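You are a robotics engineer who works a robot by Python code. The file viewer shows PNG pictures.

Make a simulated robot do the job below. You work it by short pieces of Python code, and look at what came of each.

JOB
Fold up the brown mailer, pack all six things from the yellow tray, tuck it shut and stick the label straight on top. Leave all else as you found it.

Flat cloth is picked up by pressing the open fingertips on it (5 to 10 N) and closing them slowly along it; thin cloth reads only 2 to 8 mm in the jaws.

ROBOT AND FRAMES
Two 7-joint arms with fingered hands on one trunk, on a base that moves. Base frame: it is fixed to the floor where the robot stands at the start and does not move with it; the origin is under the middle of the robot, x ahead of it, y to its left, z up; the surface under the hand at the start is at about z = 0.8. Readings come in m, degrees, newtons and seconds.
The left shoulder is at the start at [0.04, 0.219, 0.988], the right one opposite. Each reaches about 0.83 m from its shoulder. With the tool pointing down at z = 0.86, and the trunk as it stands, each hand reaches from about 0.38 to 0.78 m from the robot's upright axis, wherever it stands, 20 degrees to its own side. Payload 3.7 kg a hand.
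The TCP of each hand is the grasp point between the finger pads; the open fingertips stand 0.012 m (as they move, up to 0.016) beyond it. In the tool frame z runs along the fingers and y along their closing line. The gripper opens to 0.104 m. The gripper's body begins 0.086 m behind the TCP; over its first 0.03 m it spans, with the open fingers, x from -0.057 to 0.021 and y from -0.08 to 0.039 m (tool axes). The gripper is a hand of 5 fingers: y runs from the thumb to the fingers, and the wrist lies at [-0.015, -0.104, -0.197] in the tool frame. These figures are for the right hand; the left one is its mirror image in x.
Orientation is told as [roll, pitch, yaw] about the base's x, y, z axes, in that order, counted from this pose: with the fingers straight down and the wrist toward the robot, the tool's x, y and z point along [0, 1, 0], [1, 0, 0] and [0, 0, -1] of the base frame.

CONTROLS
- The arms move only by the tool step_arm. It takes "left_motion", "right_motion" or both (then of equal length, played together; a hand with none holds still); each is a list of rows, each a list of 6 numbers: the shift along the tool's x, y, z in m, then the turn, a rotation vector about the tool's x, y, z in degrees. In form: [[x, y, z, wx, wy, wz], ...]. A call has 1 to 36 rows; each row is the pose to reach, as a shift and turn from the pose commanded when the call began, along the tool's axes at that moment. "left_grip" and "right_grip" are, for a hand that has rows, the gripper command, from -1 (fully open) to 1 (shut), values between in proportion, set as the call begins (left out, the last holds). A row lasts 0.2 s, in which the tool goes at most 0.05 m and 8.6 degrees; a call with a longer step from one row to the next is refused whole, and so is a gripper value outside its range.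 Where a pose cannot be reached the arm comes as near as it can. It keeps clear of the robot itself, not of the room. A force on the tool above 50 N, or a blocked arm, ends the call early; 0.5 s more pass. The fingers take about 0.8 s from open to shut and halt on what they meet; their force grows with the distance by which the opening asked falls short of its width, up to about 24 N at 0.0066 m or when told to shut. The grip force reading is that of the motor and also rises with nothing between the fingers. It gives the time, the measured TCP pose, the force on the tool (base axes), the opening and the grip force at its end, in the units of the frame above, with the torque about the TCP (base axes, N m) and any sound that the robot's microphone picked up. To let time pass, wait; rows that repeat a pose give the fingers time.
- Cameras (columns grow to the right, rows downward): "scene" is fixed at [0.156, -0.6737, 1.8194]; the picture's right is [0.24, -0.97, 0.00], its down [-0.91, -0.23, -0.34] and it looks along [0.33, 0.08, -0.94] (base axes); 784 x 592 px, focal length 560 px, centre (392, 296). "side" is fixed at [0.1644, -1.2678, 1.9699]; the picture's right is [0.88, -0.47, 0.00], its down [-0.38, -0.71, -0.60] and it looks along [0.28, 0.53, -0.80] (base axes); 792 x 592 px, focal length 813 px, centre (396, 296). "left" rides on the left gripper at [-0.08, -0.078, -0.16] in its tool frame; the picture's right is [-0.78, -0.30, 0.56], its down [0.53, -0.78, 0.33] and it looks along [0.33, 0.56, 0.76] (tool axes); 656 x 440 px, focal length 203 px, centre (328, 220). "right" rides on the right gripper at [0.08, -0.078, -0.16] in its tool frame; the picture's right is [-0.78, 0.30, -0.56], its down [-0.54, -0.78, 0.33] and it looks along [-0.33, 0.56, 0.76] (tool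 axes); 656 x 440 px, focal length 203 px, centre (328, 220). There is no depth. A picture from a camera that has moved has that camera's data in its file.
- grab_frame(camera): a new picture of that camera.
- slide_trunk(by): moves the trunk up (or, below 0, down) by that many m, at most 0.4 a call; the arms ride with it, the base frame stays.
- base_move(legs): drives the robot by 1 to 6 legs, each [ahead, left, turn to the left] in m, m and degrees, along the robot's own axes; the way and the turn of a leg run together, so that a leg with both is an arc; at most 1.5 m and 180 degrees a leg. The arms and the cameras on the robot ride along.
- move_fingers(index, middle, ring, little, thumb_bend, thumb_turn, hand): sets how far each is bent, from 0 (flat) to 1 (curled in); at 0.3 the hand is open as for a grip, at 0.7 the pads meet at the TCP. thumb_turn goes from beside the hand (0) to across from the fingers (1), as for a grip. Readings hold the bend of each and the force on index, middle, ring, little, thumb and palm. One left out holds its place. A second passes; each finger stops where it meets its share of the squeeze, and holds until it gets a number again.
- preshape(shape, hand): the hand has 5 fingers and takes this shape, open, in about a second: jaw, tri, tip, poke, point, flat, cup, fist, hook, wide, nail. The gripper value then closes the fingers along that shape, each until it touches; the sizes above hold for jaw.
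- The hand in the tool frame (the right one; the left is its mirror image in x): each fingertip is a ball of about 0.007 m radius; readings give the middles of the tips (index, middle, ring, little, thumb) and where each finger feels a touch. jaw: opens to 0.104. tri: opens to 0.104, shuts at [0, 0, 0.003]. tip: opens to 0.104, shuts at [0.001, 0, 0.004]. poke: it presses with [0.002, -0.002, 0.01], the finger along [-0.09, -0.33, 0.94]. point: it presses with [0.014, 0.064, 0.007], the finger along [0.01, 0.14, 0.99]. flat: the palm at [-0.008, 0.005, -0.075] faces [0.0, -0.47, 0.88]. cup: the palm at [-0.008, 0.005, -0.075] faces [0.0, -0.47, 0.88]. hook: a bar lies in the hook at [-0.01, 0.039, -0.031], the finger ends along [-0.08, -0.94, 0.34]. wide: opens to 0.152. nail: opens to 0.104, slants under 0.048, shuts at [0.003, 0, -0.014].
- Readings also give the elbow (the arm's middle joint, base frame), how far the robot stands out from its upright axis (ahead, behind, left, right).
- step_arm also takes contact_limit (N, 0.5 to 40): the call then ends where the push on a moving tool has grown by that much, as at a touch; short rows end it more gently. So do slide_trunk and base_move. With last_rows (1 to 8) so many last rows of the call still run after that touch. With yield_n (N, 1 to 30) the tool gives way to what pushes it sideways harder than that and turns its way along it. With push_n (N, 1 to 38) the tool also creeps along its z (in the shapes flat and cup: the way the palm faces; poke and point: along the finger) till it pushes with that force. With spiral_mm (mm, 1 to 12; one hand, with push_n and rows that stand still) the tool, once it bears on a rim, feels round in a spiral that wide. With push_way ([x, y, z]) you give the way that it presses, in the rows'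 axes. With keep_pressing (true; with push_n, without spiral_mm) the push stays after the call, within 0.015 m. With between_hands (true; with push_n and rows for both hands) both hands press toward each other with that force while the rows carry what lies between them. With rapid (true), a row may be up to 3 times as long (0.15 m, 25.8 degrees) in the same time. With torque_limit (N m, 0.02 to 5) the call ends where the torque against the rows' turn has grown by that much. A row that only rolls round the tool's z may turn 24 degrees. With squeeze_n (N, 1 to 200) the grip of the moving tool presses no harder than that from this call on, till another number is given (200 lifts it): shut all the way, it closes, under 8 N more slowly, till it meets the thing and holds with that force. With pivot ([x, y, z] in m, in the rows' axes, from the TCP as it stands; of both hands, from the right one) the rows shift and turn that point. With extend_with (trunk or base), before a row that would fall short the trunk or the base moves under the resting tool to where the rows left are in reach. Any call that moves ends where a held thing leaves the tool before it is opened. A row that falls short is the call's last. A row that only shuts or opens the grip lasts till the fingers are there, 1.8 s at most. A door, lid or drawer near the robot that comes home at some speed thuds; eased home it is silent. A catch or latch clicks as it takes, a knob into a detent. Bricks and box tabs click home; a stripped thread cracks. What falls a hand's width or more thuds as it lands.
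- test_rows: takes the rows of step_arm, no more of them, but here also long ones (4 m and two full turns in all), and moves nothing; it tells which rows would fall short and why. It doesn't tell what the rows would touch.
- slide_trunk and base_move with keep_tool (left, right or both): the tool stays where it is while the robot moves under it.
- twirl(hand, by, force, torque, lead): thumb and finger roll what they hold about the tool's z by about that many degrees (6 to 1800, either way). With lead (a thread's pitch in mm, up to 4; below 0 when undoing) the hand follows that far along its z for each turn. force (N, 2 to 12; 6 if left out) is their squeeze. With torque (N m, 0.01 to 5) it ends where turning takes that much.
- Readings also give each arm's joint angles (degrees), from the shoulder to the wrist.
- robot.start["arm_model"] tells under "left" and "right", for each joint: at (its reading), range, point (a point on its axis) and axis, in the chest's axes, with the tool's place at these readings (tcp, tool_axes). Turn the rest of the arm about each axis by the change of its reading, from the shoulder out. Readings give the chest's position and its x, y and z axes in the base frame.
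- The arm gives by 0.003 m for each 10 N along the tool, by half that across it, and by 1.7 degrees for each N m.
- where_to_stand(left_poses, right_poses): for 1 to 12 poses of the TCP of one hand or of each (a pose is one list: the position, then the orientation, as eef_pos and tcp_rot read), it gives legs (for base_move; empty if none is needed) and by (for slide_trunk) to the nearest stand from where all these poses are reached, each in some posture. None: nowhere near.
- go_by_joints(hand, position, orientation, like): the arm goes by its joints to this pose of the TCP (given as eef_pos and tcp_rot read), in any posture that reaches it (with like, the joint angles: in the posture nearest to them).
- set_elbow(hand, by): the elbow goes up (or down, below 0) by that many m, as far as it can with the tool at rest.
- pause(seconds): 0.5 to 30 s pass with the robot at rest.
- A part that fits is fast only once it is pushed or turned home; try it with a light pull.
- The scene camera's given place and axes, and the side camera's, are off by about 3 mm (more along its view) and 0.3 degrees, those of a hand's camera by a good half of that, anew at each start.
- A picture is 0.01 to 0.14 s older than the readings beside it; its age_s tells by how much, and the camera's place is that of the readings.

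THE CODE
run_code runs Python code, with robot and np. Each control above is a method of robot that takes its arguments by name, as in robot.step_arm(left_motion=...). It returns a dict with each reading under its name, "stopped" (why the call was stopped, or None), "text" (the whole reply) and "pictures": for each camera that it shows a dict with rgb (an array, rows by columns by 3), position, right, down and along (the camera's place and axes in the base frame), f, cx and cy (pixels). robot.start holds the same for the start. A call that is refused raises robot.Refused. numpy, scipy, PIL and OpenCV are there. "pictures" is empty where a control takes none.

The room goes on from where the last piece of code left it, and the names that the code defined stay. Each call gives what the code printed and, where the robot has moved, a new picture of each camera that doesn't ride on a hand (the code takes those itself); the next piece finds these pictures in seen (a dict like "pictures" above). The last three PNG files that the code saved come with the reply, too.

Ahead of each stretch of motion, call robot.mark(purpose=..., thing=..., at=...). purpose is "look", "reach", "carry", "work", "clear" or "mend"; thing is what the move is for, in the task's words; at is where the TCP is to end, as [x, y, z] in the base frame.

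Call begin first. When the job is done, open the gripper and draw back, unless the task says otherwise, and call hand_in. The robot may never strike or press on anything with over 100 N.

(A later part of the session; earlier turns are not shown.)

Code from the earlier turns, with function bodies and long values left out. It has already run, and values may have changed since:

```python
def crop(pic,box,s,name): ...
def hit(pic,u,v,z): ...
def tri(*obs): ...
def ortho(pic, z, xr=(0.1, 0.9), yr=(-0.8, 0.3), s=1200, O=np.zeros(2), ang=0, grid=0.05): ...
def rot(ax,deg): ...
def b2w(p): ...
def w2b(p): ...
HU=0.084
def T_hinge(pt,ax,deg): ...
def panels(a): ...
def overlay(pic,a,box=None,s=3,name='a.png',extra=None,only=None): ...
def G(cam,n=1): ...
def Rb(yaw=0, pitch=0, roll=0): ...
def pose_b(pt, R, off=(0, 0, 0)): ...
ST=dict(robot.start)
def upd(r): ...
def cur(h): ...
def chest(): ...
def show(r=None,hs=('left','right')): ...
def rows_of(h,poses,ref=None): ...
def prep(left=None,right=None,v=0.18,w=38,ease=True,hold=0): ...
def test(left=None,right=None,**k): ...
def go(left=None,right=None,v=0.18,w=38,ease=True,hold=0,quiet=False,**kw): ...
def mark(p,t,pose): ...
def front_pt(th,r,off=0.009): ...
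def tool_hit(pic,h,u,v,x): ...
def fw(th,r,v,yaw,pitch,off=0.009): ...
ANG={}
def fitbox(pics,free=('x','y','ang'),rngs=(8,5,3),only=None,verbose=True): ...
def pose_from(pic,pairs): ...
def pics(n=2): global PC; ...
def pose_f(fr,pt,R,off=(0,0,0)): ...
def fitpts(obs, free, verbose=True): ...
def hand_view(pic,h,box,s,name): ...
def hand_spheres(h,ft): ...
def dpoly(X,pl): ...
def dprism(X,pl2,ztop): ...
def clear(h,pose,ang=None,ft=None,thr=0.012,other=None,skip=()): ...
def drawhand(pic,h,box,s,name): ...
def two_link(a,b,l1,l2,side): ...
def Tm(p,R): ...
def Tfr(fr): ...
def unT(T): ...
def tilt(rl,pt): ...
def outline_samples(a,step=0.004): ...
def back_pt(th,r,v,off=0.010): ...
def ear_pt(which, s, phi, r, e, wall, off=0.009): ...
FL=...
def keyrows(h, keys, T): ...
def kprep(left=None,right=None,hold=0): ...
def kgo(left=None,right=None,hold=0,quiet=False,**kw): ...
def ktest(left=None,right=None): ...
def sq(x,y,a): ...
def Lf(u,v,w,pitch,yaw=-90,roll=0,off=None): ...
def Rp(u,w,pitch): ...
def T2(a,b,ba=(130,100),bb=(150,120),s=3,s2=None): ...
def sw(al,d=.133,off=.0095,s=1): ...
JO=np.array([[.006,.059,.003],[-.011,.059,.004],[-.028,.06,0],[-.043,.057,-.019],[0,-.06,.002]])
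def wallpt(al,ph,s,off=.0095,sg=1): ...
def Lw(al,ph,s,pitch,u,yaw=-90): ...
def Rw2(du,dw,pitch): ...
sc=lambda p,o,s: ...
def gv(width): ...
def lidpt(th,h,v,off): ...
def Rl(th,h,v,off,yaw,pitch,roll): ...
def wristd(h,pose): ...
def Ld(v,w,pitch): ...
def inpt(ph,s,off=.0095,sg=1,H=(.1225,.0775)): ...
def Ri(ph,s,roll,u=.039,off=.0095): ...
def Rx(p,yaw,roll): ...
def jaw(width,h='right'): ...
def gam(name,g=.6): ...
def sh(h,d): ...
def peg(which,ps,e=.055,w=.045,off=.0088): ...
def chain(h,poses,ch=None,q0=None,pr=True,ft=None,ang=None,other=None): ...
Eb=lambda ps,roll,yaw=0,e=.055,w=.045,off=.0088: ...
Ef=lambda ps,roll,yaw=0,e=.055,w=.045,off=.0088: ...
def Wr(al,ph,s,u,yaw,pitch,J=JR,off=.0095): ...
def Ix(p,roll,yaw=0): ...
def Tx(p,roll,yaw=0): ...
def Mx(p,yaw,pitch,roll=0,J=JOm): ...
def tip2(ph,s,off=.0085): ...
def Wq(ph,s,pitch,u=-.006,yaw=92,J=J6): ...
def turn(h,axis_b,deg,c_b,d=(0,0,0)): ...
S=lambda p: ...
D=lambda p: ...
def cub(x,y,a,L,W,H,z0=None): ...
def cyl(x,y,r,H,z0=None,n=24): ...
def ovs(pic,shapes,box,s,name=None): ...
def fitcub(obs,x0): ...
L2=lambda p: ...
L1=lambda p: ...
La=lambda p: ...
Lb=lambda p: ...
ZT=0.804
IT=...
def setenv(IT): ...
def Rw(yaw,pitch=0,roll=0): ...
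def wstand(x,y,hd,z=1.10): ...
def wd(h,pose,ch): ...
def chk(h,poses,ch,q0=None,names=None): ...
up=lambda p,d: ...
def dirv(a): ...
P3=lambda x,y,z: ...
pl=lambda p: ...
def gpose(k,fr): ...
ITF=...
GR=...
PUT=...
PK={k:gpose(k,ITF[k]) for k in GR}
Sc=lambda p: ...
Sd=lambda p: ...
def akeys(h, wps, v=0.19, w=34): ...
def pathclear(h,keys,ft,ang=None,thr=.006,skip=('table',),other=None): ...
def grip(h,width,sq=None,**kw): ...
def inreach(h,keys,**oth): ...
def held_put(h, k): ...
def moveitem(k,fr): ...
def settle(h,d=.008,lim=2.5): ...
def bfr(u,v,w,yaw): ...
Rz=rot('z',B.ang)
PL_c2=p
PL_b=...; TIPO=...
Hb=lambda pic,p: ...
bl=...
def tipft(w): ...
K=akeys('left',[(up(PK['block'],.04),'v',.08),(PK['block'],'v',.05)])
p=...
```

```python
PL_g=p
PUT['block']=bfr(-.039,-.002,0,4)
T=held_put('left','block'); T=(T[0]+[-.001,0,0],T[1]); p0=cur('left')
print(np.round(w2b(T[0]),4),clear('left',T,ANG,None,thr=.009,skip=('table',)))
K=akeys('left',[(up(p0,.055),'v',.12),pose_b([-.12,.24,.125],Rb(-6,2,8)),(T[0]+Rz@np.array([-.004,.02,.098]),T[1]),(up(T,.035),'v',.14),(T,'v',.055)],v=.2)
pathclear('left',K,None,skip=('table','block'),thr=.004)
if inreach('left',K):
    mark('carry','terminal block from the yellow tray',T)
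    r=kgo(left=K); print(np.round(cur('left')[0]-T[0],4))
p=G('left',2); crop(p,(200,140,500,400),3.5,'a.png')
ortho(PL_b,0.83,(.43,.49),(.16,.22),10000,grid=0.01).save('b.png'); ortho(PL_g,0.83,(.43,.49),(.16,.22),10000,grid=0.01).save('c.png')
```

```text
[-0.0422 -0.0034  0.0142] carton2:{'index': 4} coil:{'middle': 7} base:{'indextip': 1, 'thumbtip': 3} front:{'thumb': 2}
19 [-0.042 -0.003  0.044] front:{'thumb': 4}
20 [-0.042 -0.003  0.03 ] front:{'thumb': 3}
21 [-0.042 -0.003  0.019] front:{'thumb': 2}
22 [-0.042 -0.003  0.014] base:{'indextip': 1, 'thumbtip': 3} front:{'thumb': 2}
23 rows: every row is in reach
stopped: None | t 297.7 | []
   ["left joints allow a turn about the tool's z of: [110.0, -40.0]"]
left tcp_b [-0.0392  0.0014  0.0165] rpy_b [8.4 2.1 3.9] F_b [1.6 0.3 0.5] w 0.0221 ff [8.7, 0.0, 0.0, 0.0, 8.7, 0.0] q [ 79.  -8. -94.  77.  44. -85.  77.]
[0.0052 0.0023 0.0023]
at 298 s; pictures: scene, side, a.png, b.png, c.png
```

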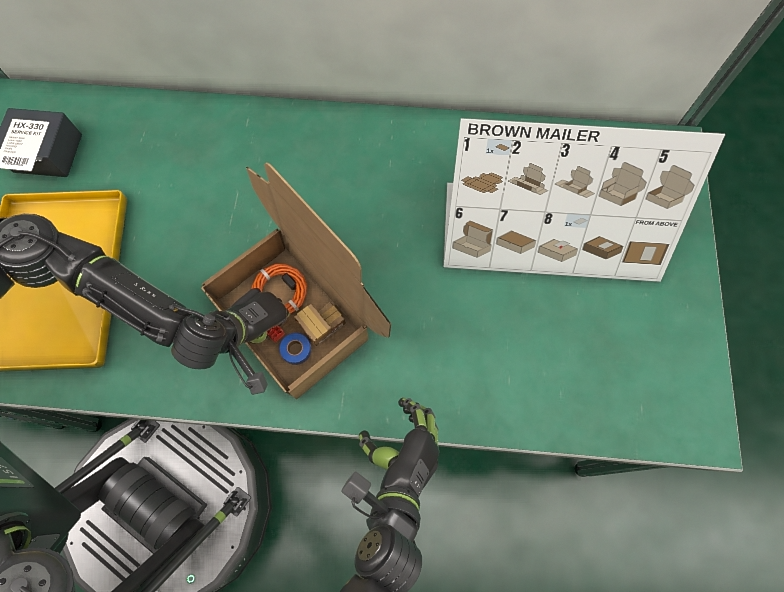

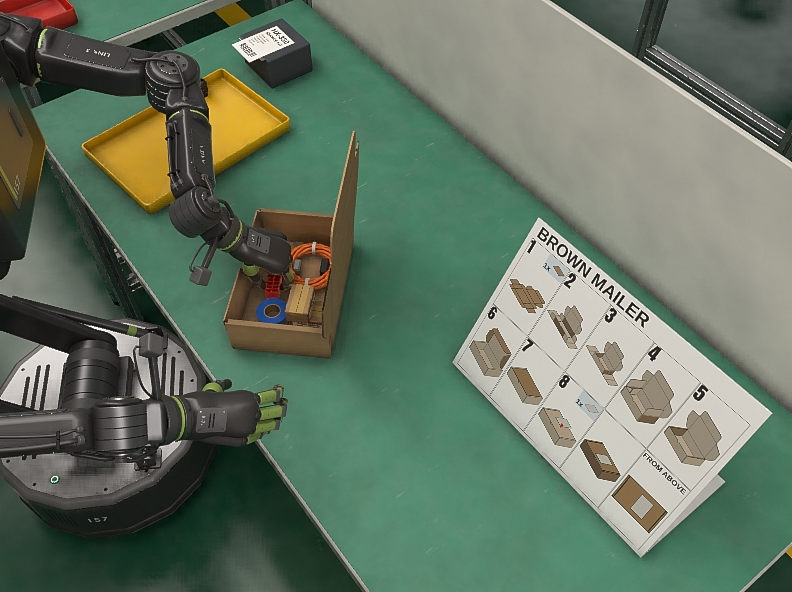

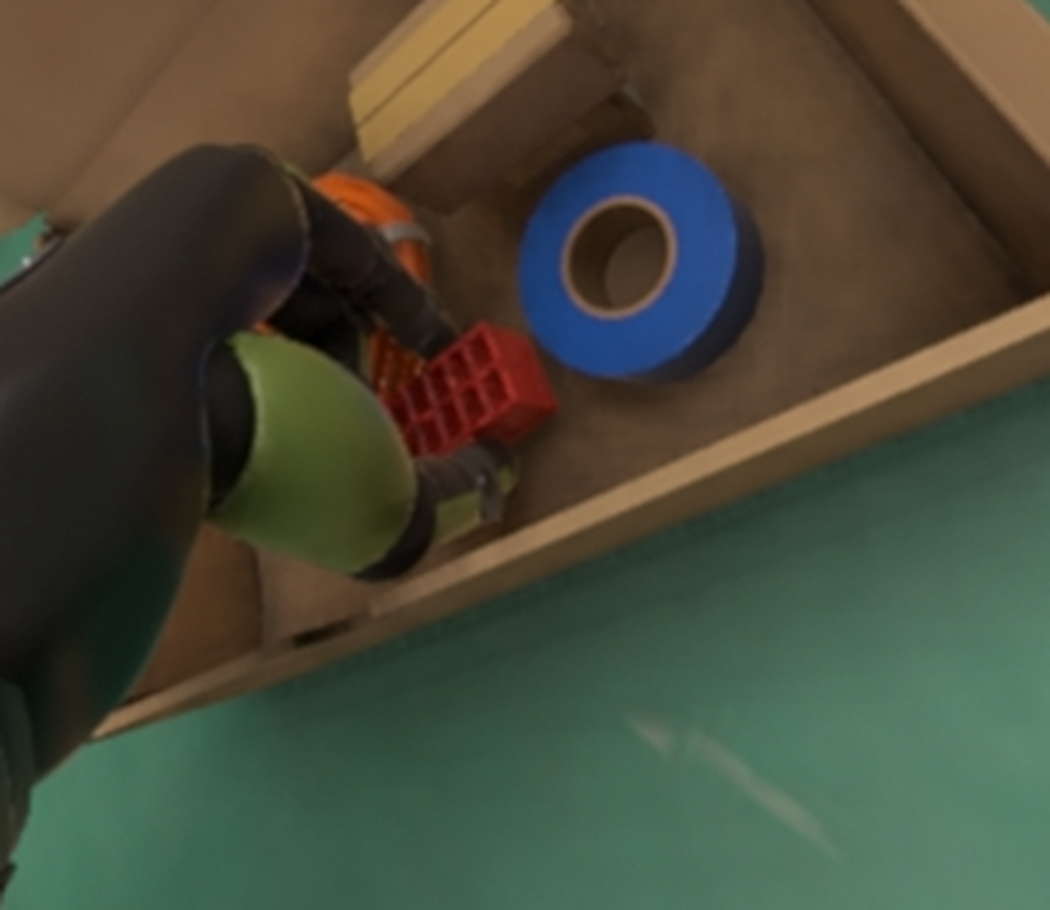

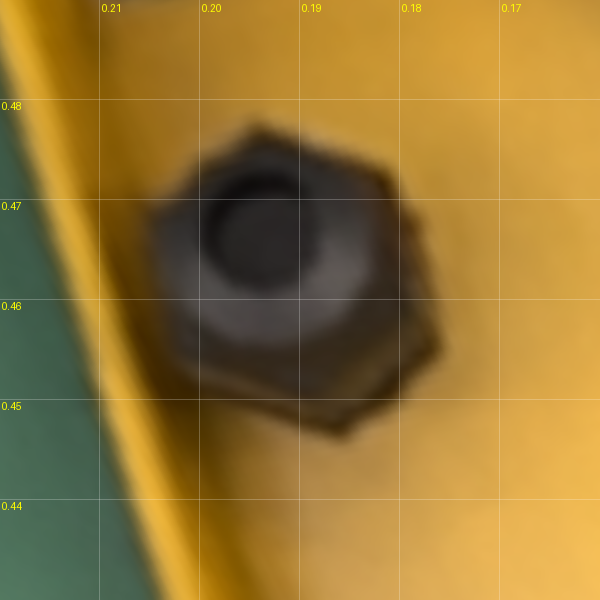

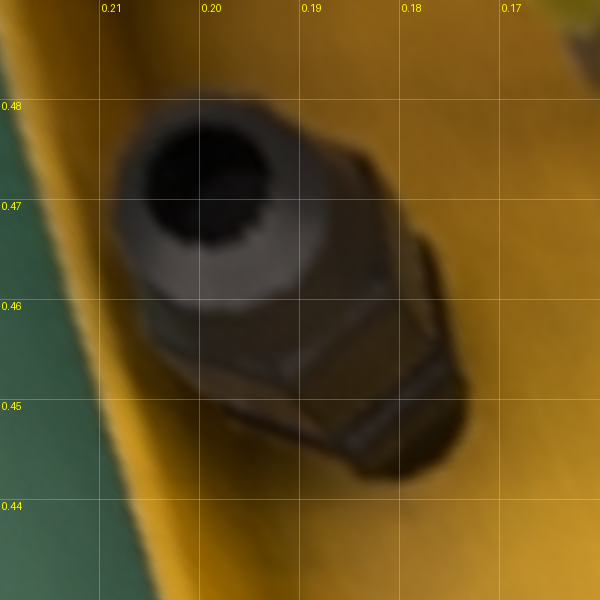

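```python
moveitem('block',bfr(-.036,.002,0,4))
mark('clear','terminal block',sh('left',[.002,.005,.06]))
r=kgo(left=[(0.2,sh('left',[.001,0,-.002])),(0.4,sh('left',[.001,0,-.001])),(0.6,sh('left',[.002,.001,.012])),(1.0,sh('left',[.003,.006,.065]))],left_grip=gv(.031))
ITF['gland']=(P3(.461,.1907,ZT),26); GR['gland']=((0,0,.0305),0,4); PK['gland']=gpose('gland',ITF['gland'])
print(clear('left',PK['gland'],None,tipft(.044),thr=.009,skip=('table',)))
K=akeys('left',[pose_b([-.07,.09,.122],Rb(12,1,7)),pose_b([-.23,.39,.125],Rb(48,0,5)),up(PK['gland'],.06),(up(PK['gland'],.028),'v',.08)],v=.21)
pathclear('left',K,tipft(.044),thr=.004)
if inreach('left',K):
    mark('reach','cable gland in the yellow tray',PK['gland'])
    r=kgo(left=K,left_grip=gv(.044)); print(np.round(cur('left')[0]-K[-1][1][0],4))
    p=G('left',2); ovs(p,list(IT.values()),(200,140,500,400),3.5,'a.png'); ovs(G('scene',2),IT.values(),(150,200,420,420),3.5,'b.png'); PL_g2=p; crop(p,(0,0,656,440),1.8,'c.png')
```

```text
stopped: None | t 299.1 | []
   ["left joints allow a turn about the tool's z of: [110.0, -40.0]"]
left tcp_b [-0.036   0.0056  0.0802] rpy_b [8.4 2.1 3.9] F_b [-0.7 -0.4  0.3] w 0.0334 ff [0.1, 0.0, 0.0, 0.0, 0.0, 0.0] q [ 84.  -7. -88.  80.  48. -91.  74.]
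rim2:{'indextip': 4, 'index': 8} gland:{'thumbtip': 9}
17 rows: every row is in reach
stopped: None | t 303.5 | []
   ["left joints allow a turn about the tool's z of: [250.0, -80.0]"]
left tcp_b [-0.298   0.5135  0.0599] rpy_b [ 3.9  0.5 59.9] F_b [ 0.6  0.3 -0.9] w 0.0456 ff [0.1, 0.1, 0.1, 0.1, 0.0, 0.0] q [ 88.  90. -98. 135.  46. -88.  94.]
[-0.0007  0.0007 -0.0001]
at 304 s; pictures: scene, side, a.png, b.png, c.png
```

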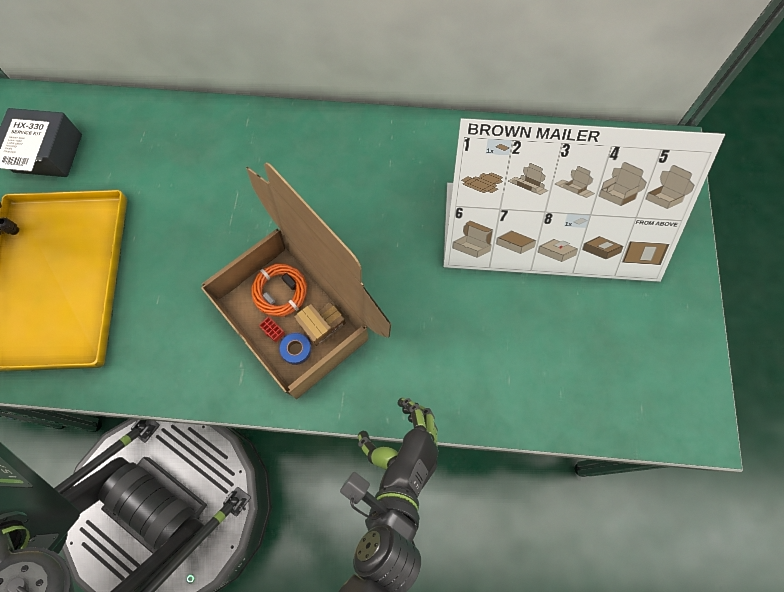

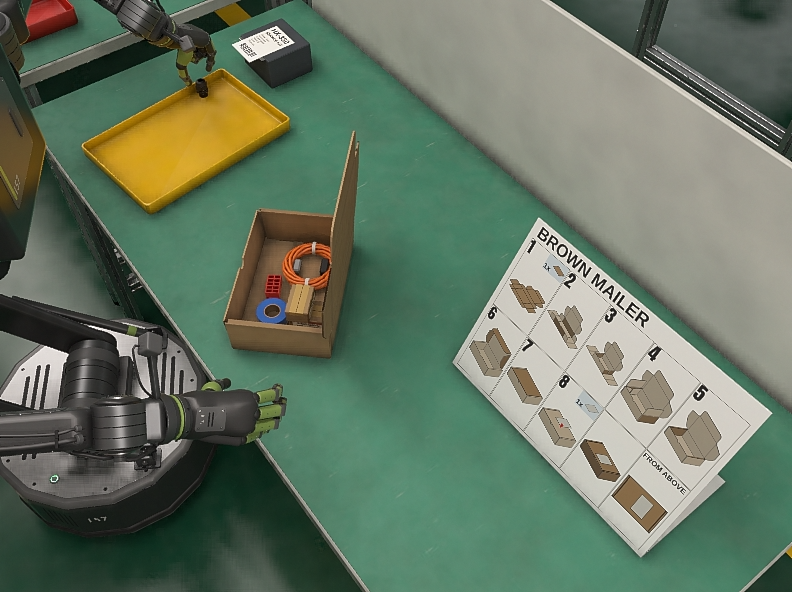

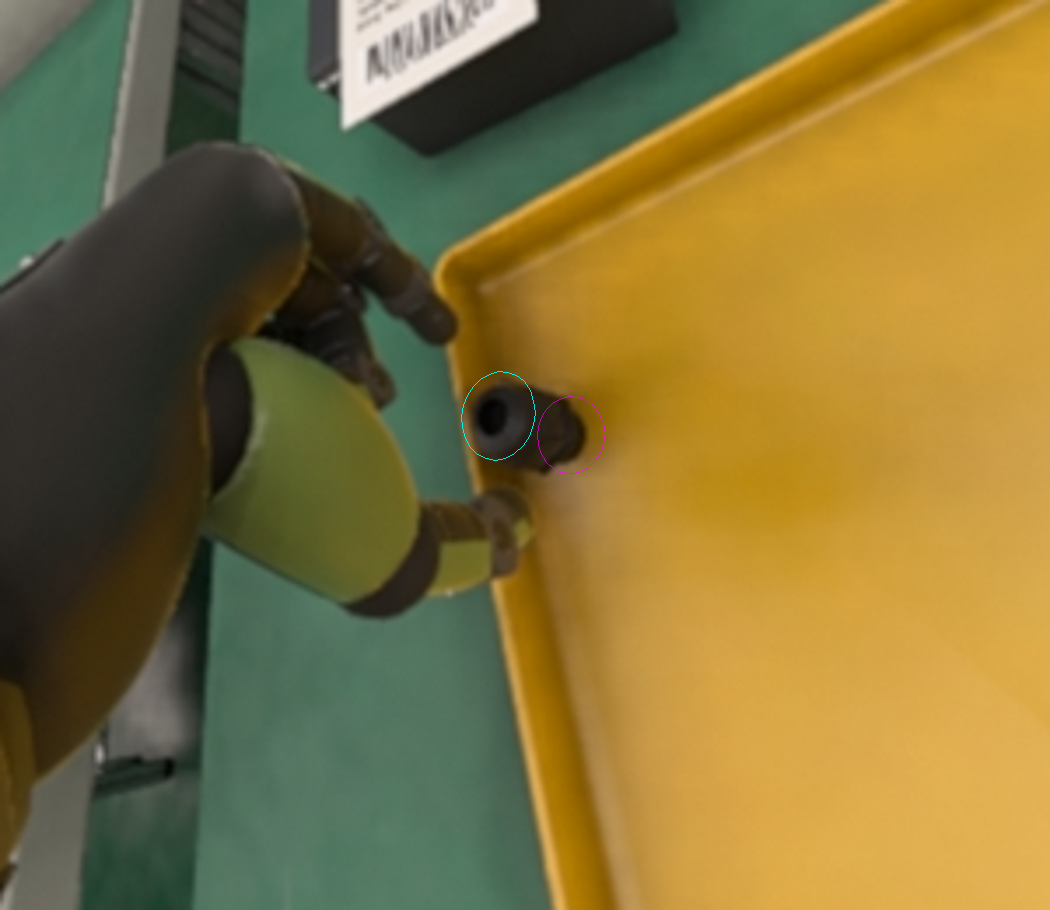

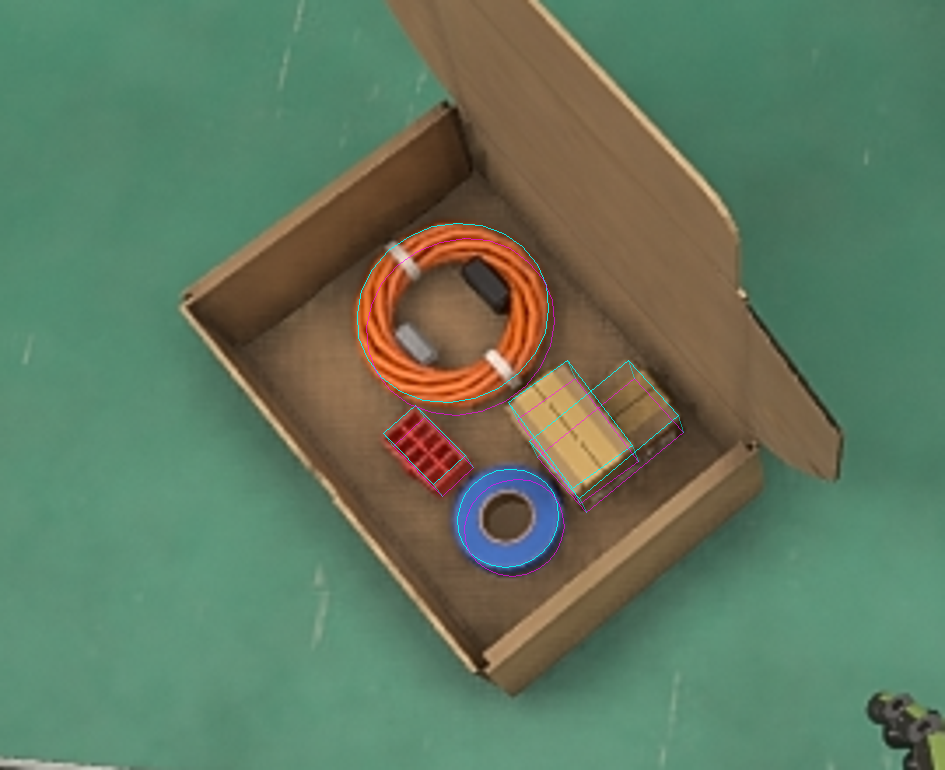

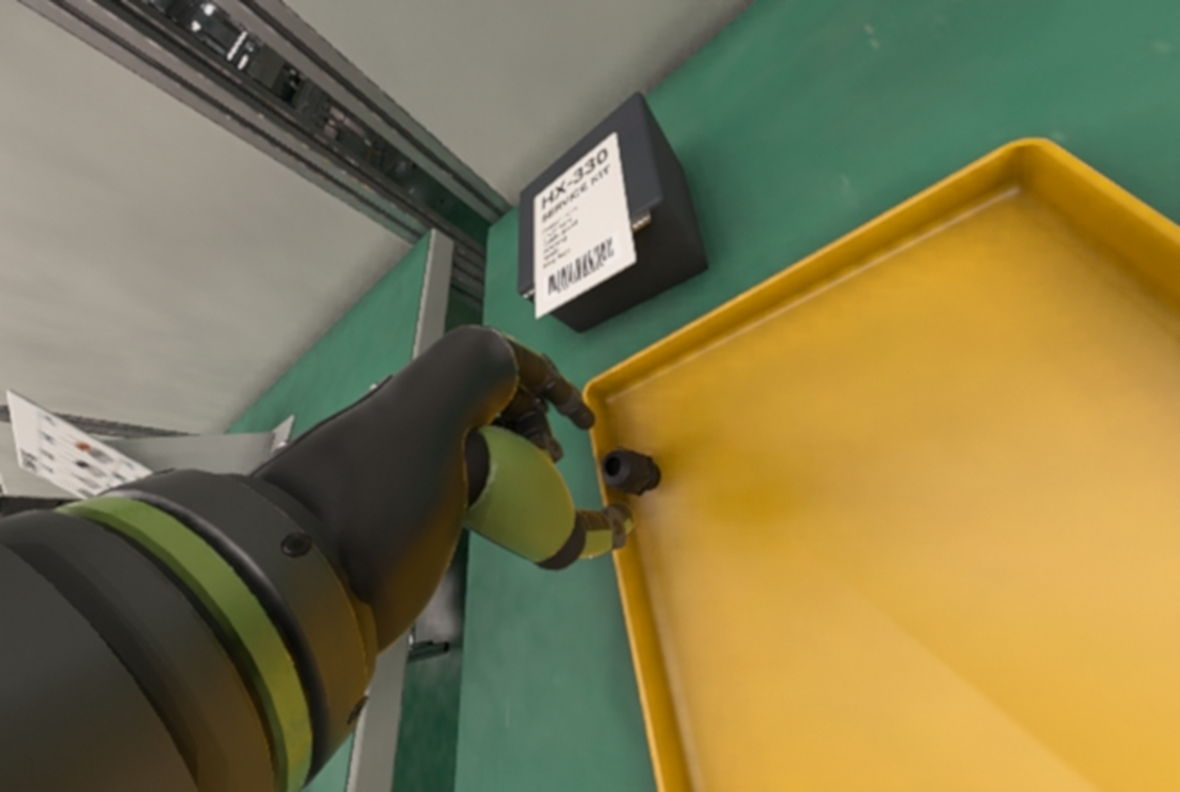

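```python
g_=hit(PL_g2,*sc((491,415),(200,140),3.5),0.8475); print(g_)
ITF['gland']=(P3(.4608,.192,ZT),24); IT['gland']=cyl(.4608,.192,.0125,.0435); setenv(IT); PK['gland']=gpose('gland',ITF['gland'])
mark('reach','cable gland in the yellow tray',PK['gland'])
r=kgo(left=[(0.8,PK['gland'])]); print(np.round(cur('left')[0]-PK['gland'][0],4))
if max(ST['left_finger forces'])<1:
    r=grip('left',.008,8); print(ST['left_fingertips'],ST['left_touch'])
p=G('left',2); ovs(p,list(IT.values()),(200,140,500,400),3.5,'a.png'); PL_g3=p
print(w2b(hit(G('scene',2),*sc((452,312),(150,200),3.5),0.815)))
```

```text
[0.46110327 0.19281122 0.8475    ]
stopped: None | t 304.6 | []
   ["left joints allow a turn about the tool's z of: [250.0, -80.0]"]
left tcp_b [-0.2967  0.5146  0.0302] rpy_b [ 3.9 -0.1 58.4] F_b [ 0.9 -0.6  0.7] w 0.0456 ff [0.1, 0.0, 0.0, 0.0, 0.0, 0.0] q [  84.   89. -101.  134.   40.  -84.   96.]
[ 0.0012 -0.0004 -0.0018]
stopped: None | t 305.9 | [('left_mean force', [0.04, 0.12, 0.18]), ('right_mean force', [0.03, -0.18, -0.2])]
   ["left joints allow a turn about the tool's z of: [250.0, -80.0]"]
left tcp_b [-0.2971  0.5145  0.0304] rpy_b [ 3.9 -0.2 58.4] F_b [-0.4 -0.4  0.6] w 0.0239 ff [6.7, 0.1, 0.0, 0.0, 6.7, 0.0] q [  84.   90. -101.  134.   40.  -84.   96.]
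[[-0.0013, 0.0169, 0.0036], [0.0078, -0.004, -0.052], [0.0252, -0.0072, -0.0594], [0.0358, -0.0076, -0.0673], [0.0, -0.0184, 0.0023]] [[0.0004, 0.0116, 0.0036], None, None, None, [-0.0018, -0.0133, 0.0019]]
[0.02163408 0.05576332 0.0125    ]
at 306 s; pictures: scene, side, a.png
```

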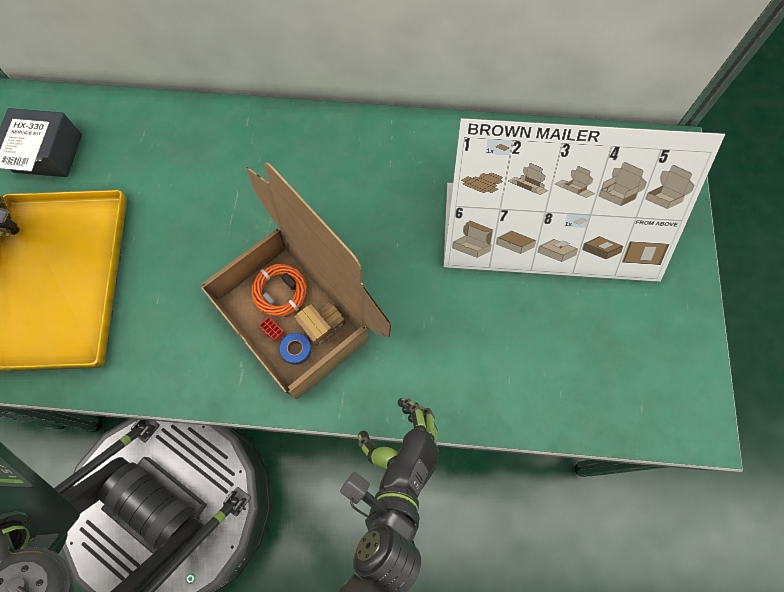

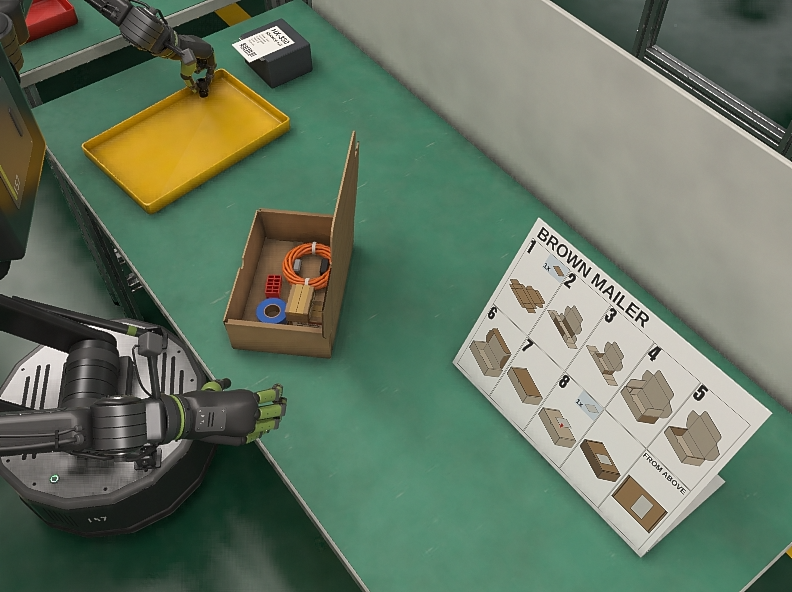

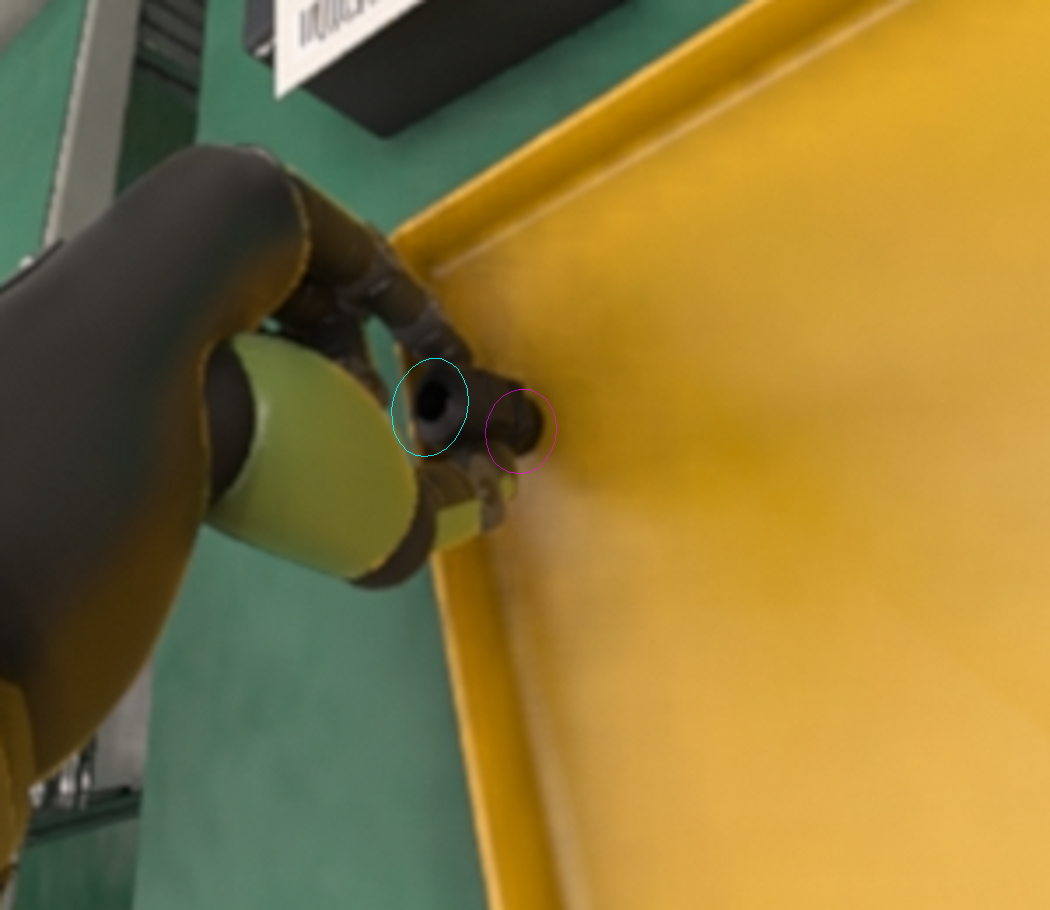

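```python
p,R=cur('left'); c=p+R@np.array([-.0005,-.0008,0]); ITF['gland']=(P3(c[0],c[1],ZT),24); IT['gland']=cyl(c[0],c[1],.0125,.0435)
PUT['gland']=bfr(.0205,.0535,0,-52)
T=held_put('left','gland'); T=(T[0]+[-.002,-.001,0.0],T[1]); p0=cur('left')
print(np.round(w2b(T[0]),4),clear('left',T,ANG,None,thr=.009,skip=('table',)))
K=akeys('left',[(up(p0,.05),'v',.11),pose_b([-.12,.24,.14],Rb(0,0,4)),(T[0]+Rz@np.array([-.016,.012,.10]),rot('z',6)@T[1]),(up(T,.04),'v',.14),(T,'v',.05)],v=.2,w=40)
pathclear('left',K,None,skip=('table','gland'),thr=.004)
if inreach('left',K):
    mark('carry','cable gland from the yellow tray',T)
    r=kgo(left=K); print(np.round(cur('left')[0]-T[0],4))
p=G('left',2); crop(p,(200,140,500,400),3.5,'a.png')
```

```text
[0.0203 0.0512 0.0281] coil:{'indextip': -4, 'thumbtip': -3, 'index': 6}
23 [0.02  0.051 0.031] coil:{'indextip': -1, 'thumbtip': 0}
24 [0.02  0.051 0.028] coil:{'indextip': -4, 'thumbtip': -3}
25 rows: every row is in reach
stopped: None | t 311.4 | []
   ["left joints allow a turn about the tool's z of: [50.0, -110.0]"]
left tcp_b [0.0183 0.0496 0.0292] rpy_b [  3.9   0.1 -51.8] F_b [-1.   1.1  4.6] w 0.0219 ff [6.5, 0.0, 0.1, 0.0, 8.0, 0.0] q [ 80.   7. -90.  69.  80. -48.  -4.]
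[-0.0026 -0.0003  0.0011]
at 311 s; pictures: scene, side, a.png
```

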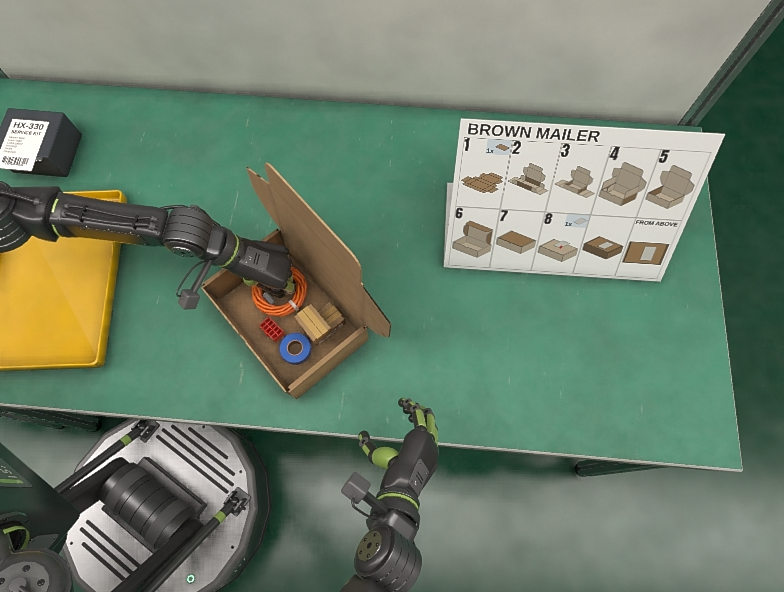

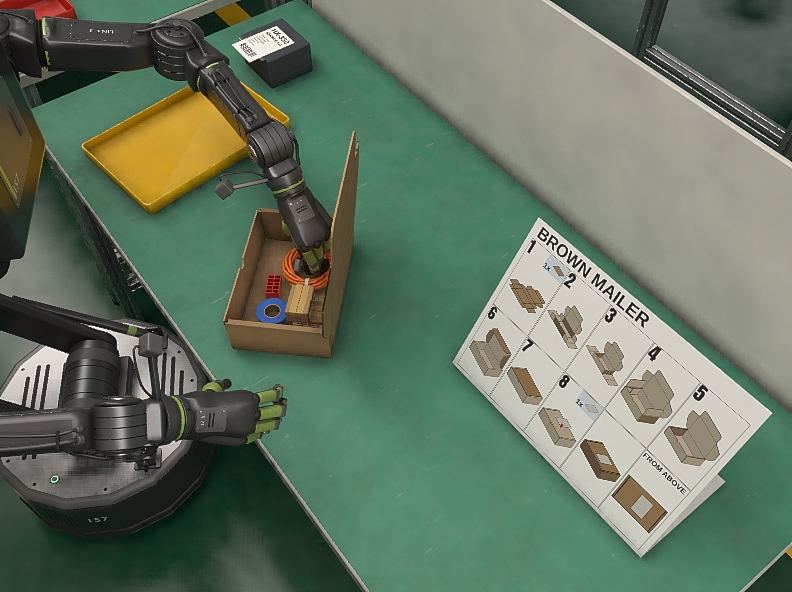

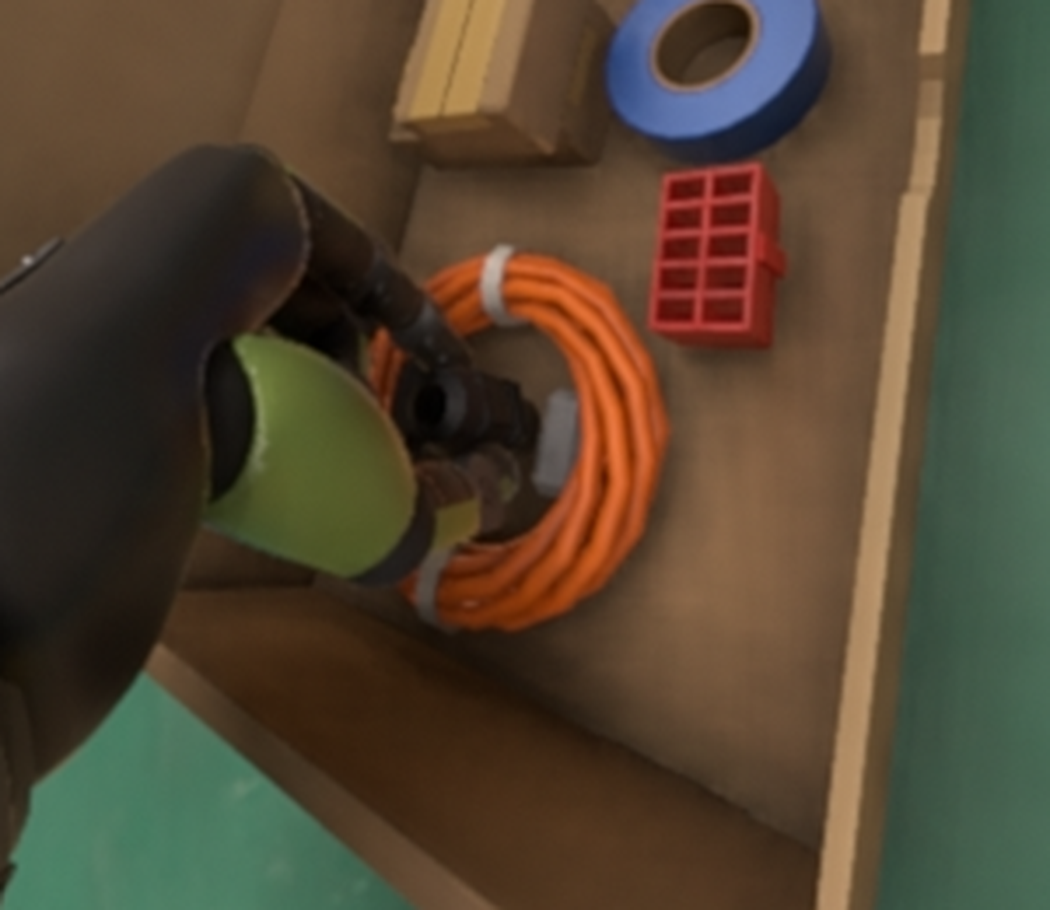

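```python
moveitem('gland',bfr(.0185,.051,0,-52))
print(FL, JO)
def lidframe(a=None):
    a=a or ANG; Tl=T_hinge([HU,0,0],[0,-1,0],a['back'])@T_hinge([.1595,0,0],[0,-1,0],a.get('lid',0)); return Tl
def flap_pt(side,alpha,h,rho,off,a=None):
    # box-frame point at distance rho from the flap's crease, `off` behind its outer face, h up the lid
    s=1 if side=='L' else -1; t=np.radians(alpha)
    x=np.array([.1595+h,s*(.118+rho*np.cos(t)+off*np.sin(t)),rho*np.sin(t)-off*np.cos(t),1]); return (lidframe(a)@x)[:3]
def simflap(h,side,poses,ft,a0=0,other=None):
    nm,C,rr=hand_spheres(h,ft); al=a0; A=dict(ANG)
    for i,p in enumerate(poses):
        X=p[0]+C@p[1].T; who=''
        while al<182:
            A['d'+side]=al; d=dpoly(X,b2w(panels(A)['d'+side]))-rr-.0013
            if d.min()>0: break
            who=nm[int(d.argmin())]; al+=.5
        j=int(d.argmin()); xb=np.linalg.inv(lidframe())@np.r_[w2b(X[j]),1]
        print(i,'alpha %.0f'%al,who,'gap %.1f'%(d.min()*1e3),'h %.3f rho %.3f'%(xb[0]-.1595,np.hypot(abs(xb[1])-.118,xb[2])),clear(h,p,A,ft,thr=.008,skip=('d'+side,'table'),other=other),wristd(h,p))
JL=jaw(.104,'left'); JRr=jaw(.104,'right')
def flap_pose(h,alpha,hh=.057,rho=.046,off=.0085,yaw=24,roll=58):
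    s=1 if h=='left' else -1
    return pose_b(flap_pt('L' if s>0 else 'R',alpha,hh,rho,off),Rb(s*yaw,0,-s*roll),jaw(.104,h)[0])
HOLD_R=pose_b([-.0885,-.035,.056],Rb(12,0,20))
print(clear('right',HOLD_R,ANG,jaw(.034),thr=.01))
seq=[flap_pose('left',0,rho=.10,off=.005),flap_pose('left',0,rho=.075,off=.022),flap_pose('left',0,rho=.052,off=.021)]+[flap_pose('left',a) for a in(0,15,30,45,60,80,100,120,140,160,175)]
simflap('left','L',seq,JL,a0=2,other=(HOLD_R,jaw(.003)))
chk('left',[cur('left'),seq[0],seq[3],seq[8],seq[-1]],chest()); chk('right',[cur('right'),up(HOLD_R,.06),HOLD_R],chest())
```

```text
[[-0.0109  0.0965 -0.0225]
 [ 0.011   0.1069 -0.0201]
 [ 0.0339  0.0976 -0.0243]
 [ 0.0542  0.0758 -0.037 ]
 [-0.1072 -0.046  -0.0899]] [[ 0.006  0.059  0.003]
 [-0.011  0.059  0.004]
 [-0.028  0.06   0.   ]
 [-0.043  0.057 -0.019]
 [ 0.    -0.06   0.002]]

0 alpha 2  gap 28.9 h 0.057 rho 0.100  0.442
1 alpha 2  gap 17.8 h 0.065 rho 0.087  0.456
2 alpha 2  gap 3.6 h 0.072 rho 0.073  0.453
3 alpha 12 index gap 0.4 h 0.072 rho 0.067  0.44
4 alpha 21 index gap 0.2 h 0.072 rho 0.069  0.428
5 alpha 32 index gap 0.3 h 0.065 rho 0.059  0.416
6 alpha 46 indextip gap 0.1 h 0.057 rho 0.047  0.405
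7 alpha 60 indextip gap 0.1 h 0.057 rho 0.047  0.396
8 alpha 80 indextip gap 0.1 h 0.057 rho 0.047  0.388
9 alpha 100 indextip gap 0.1 h 0.057 rho 0.047  0.386
10 alpha 120 indextip gap 0.1 h 0.057 rho 0.047  0.39
11 alpha 140 indextip gap 0.1 h 0.057 rho 0.047  0.4
12 alpha 160 indextip gap 0.1 h 0.057 rho 0.047  0.414
13 alpha 176 indextip gap 0.1 h 0.057 rho 0.047 lid:{'indextip': 4, 'middletip': 6} 0.425
0 [ 80.   7. -90.  69.  80. -49.  -4.] err 0.0000 0.525 elbow [ 0.35  0.24 -0.05] wrist [ 0.51 -0.01 -0.08]
1 [ 61.  38. -64.  95.  48. -35.  91.] err 0.0000 0.442 elbow [ 0.27  0.4  -0.12] wrist [ 0.47  0.19 -0.09]
2 [ 60.  31. -63.  95.  38. -40.  98.] err 0.0000 0.44 elbow [ 0.29  0.37 -0.14] wrist [ 0.46  0.14 -0.09]
3 [ 55.  32. -62. 109.  29. -49. 107.] err 0.0000 0.388 elbow [ 0.27  0.37 -0.15] wrist [ 0.41  0.12 -0.08]
4 [ 57.  19. -64.  99.  24. -51. 108.] err 0.0000 0.425 elbow [ 0.3   0.31 -0.16] wrist [ 0.42  0.05 -0.08]
0 [ 57.  98. -69. 102. 129. -28.  14.] err 0.0000 0.413 elbow [ 0.02 -0.53  0.02] wrist [ 0.31 -0.53 -0.04]
1 [ 60.  63. -58. 133.  55. -72.  75.] err 0.0001 0.281 elbow [ 0.18 -0.49 -0.07] wrist [ 0.32 -0.24 -0.01]
2 [ 52.  63. -62. 131.  45. -64.  77.] err 0.0000 0.289 elbow [ 0.17 -0.49 -0.09] wrist [ 0.32 -0.24 -0.07]
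at 311 s; pictures: none, as the robot has not moved
```

```python
def pairclear(KL,KR,fl,fr,ang=None,thr=.005):
    pa=kprep(KL,KR)
    for i,(a,b) in enumerate(zip(pa['left'],pa['right'])):
        s1=clear('left',a,ang or ANG,fl,thr=thr,skip=('table',),other=(b,fr)); s2=clear('right',b,ang or ANG,fr,thr=thr,skip=('table',))
        if s1 or s2: print(i,'L',s1,'| R',s2)
KL=[(0.4,sh('left',[0,0,.002])),(0.6,sh('left',[0,0,.012])),(1.0,sh('left',[-.004,.002,.055])),(1.6,pose_b([-.005,.08,.125],Rb(-38,0,-8))),(2.8,pose_b([.0,.18,.14],Rb(2,0,-38))),(3.6,seq[0])]
KR=[(1.4,pose_b([-.07,-.15,.135],Rb(5,0,32))),(2.6,up(HOLD_R,.055)),(3.6,HOLD_R)]
pairclear(KL,KR,tipft(.036),jaw(.034))
if inreach('left',KL,right=KR):
    mark('reach','left dust flap of the mailer',seq[0])
    r=kgo(left=KL,right=KR,left_grip=gv(.036),right_grip=gv(.034))
    r=upd(robot.preshape(shape='jaw',hand='left')); show(r); print(ST['left_fingertips'])
pics(2)
overlay(PC['scene'],ANG,(150,120,450,450),3,'a.png'); overlay(PC['right'],ANG,None,1.6,'b.png'); overlay(PC['left'],ANG,None,1.6,'c.png')
```

```text
Traceback (most recent call last):
  File "code144", line 9, in <module>
    pairclear(KL,KR,tipft(.036),jaw(.034))
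    ~~~~~~~~~^^^^^^^^^^^^^^^^^^^^^^^^^^^^^
  File "code144", line 3, in pairclear
    pa=kprep(KL,KR)
  File "code55", line 19, in kprep
    assert ds<0.0495 and da<8.5,(h,ds,da)
           ^^^^^^^^^^^^^^^^^^^^
AssertionError: ('left', np.float64(0.022643188041470953), np.float64(9.736778067619689))
at 311 s; pictures: none, as the robot has not moved
```

```python
KL=[(0.4,sh('left',[0,0,.002])),(0.6,sh('left',[0,0,.012])),(1.0,sh('left',[-.004,.002,.055])),(1.7,pose_b([-.005,.08,.125],Rb(-39,0,-7))),(3.1,pose_b([.0,.18,.14],Rb(2,0,-38))),(4.2,seq[0])]
KR=[(1.6,pose_b([-.07,-.15,.135],Rb(5,0,32))),(3.1,up(HOLD_R,.055)),(4.2,HOLD_R)]
pairclear(KL,KR,tipft(.036),jaw(.034))
if inreach('left',KL,right=KR):
    mark('reach','left dust flap of the mailer',seq[0])
    r=kgo(left=KL,right=KR,left_grip=gv(.036),right_grip=gv(.034))
    r=upd(robot.preshape(shape='jaw',hand='left')); show(r); print(ST['left_fingertips'])
pics(2)
overlay(PC['scene'],ANG,(150,120,450,450),3,'a.png'); overlay(PC['right'],ANG,None,1.6,'b.png'); overlay(PC['left'],ANG,None,1.6,'c.png')
```

```text
0 L coil:{'indextip': -3, 'thumbtip': -2} gland:{'thumbtip': 4} | R 
1 L coil:{'indextip': -1, 'thumbtip': -1} gland:{'thumbtip': 4} | R 
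2 L gland:{'thumbtip': 4} | R 
21 rows: every row is in reach
stopped: None | t 317.7 | []
   ["left joints allow a turn about the tool's z of: [120.0, -130.0]", "right joints allow a turn about the tool's z of: [100.0, -230.0]"]
left tcp_b [0.0423 0.1987 0.125 ] rpy_b [-58.   -0.   24.3] F_b [ 0.1  0.7 -0.5] w 0.0377 ff [0.1, 0.1, 0.1, 0.1, 0.1, 0.1] q [ 64.  39. -70.  95.  46. -33.  96.]
right tcp_b [-0.0895 -0.0349  0.0571] rpy_b [20.2  0.  12. ] F_b [-0.9 -0.5 -0.6] w 0.0324 ff [0.0, 0.1, 0.1, 0.0, 0.0, 0.0] q [ 51.  63. -61. 131.  45. -65.  76.]
stopped: None | t 318.6 | []
left tcp_b [0.0425 0.1986 0.1255] rpy_b [-58.   -0.   24.3] F_b [-0.2  0.5  0.6] w 0.1013 ff [0.0, 0.0, 0.0, 0.0, 0.1, 0.1] q [ 64.  39. -70.  95.  46. -33.  96.]
right tcp_b [-0.0895 -0.035   0.0571] rpy_b [20.2  0.  12. ] F_b [ 0.3 -0.5  0.4] w 0.0324 ff [0.0, 0.0, 0.1, 0.0, 0.0, 0.0] q [ 51.  63. -61. 131.  45. -65.  76.]
[[-0.0037, 0.057, 0.0029], [0.0107, 0.0549, 0.0036], [0.0278, 0.0534, 0.0005], [0.043, 0.0491, -0.0151], [-0.0003, -0.0599, 0.0024]]
at 319 s; pictures: scene, side, a.png, b.png, c.png
```

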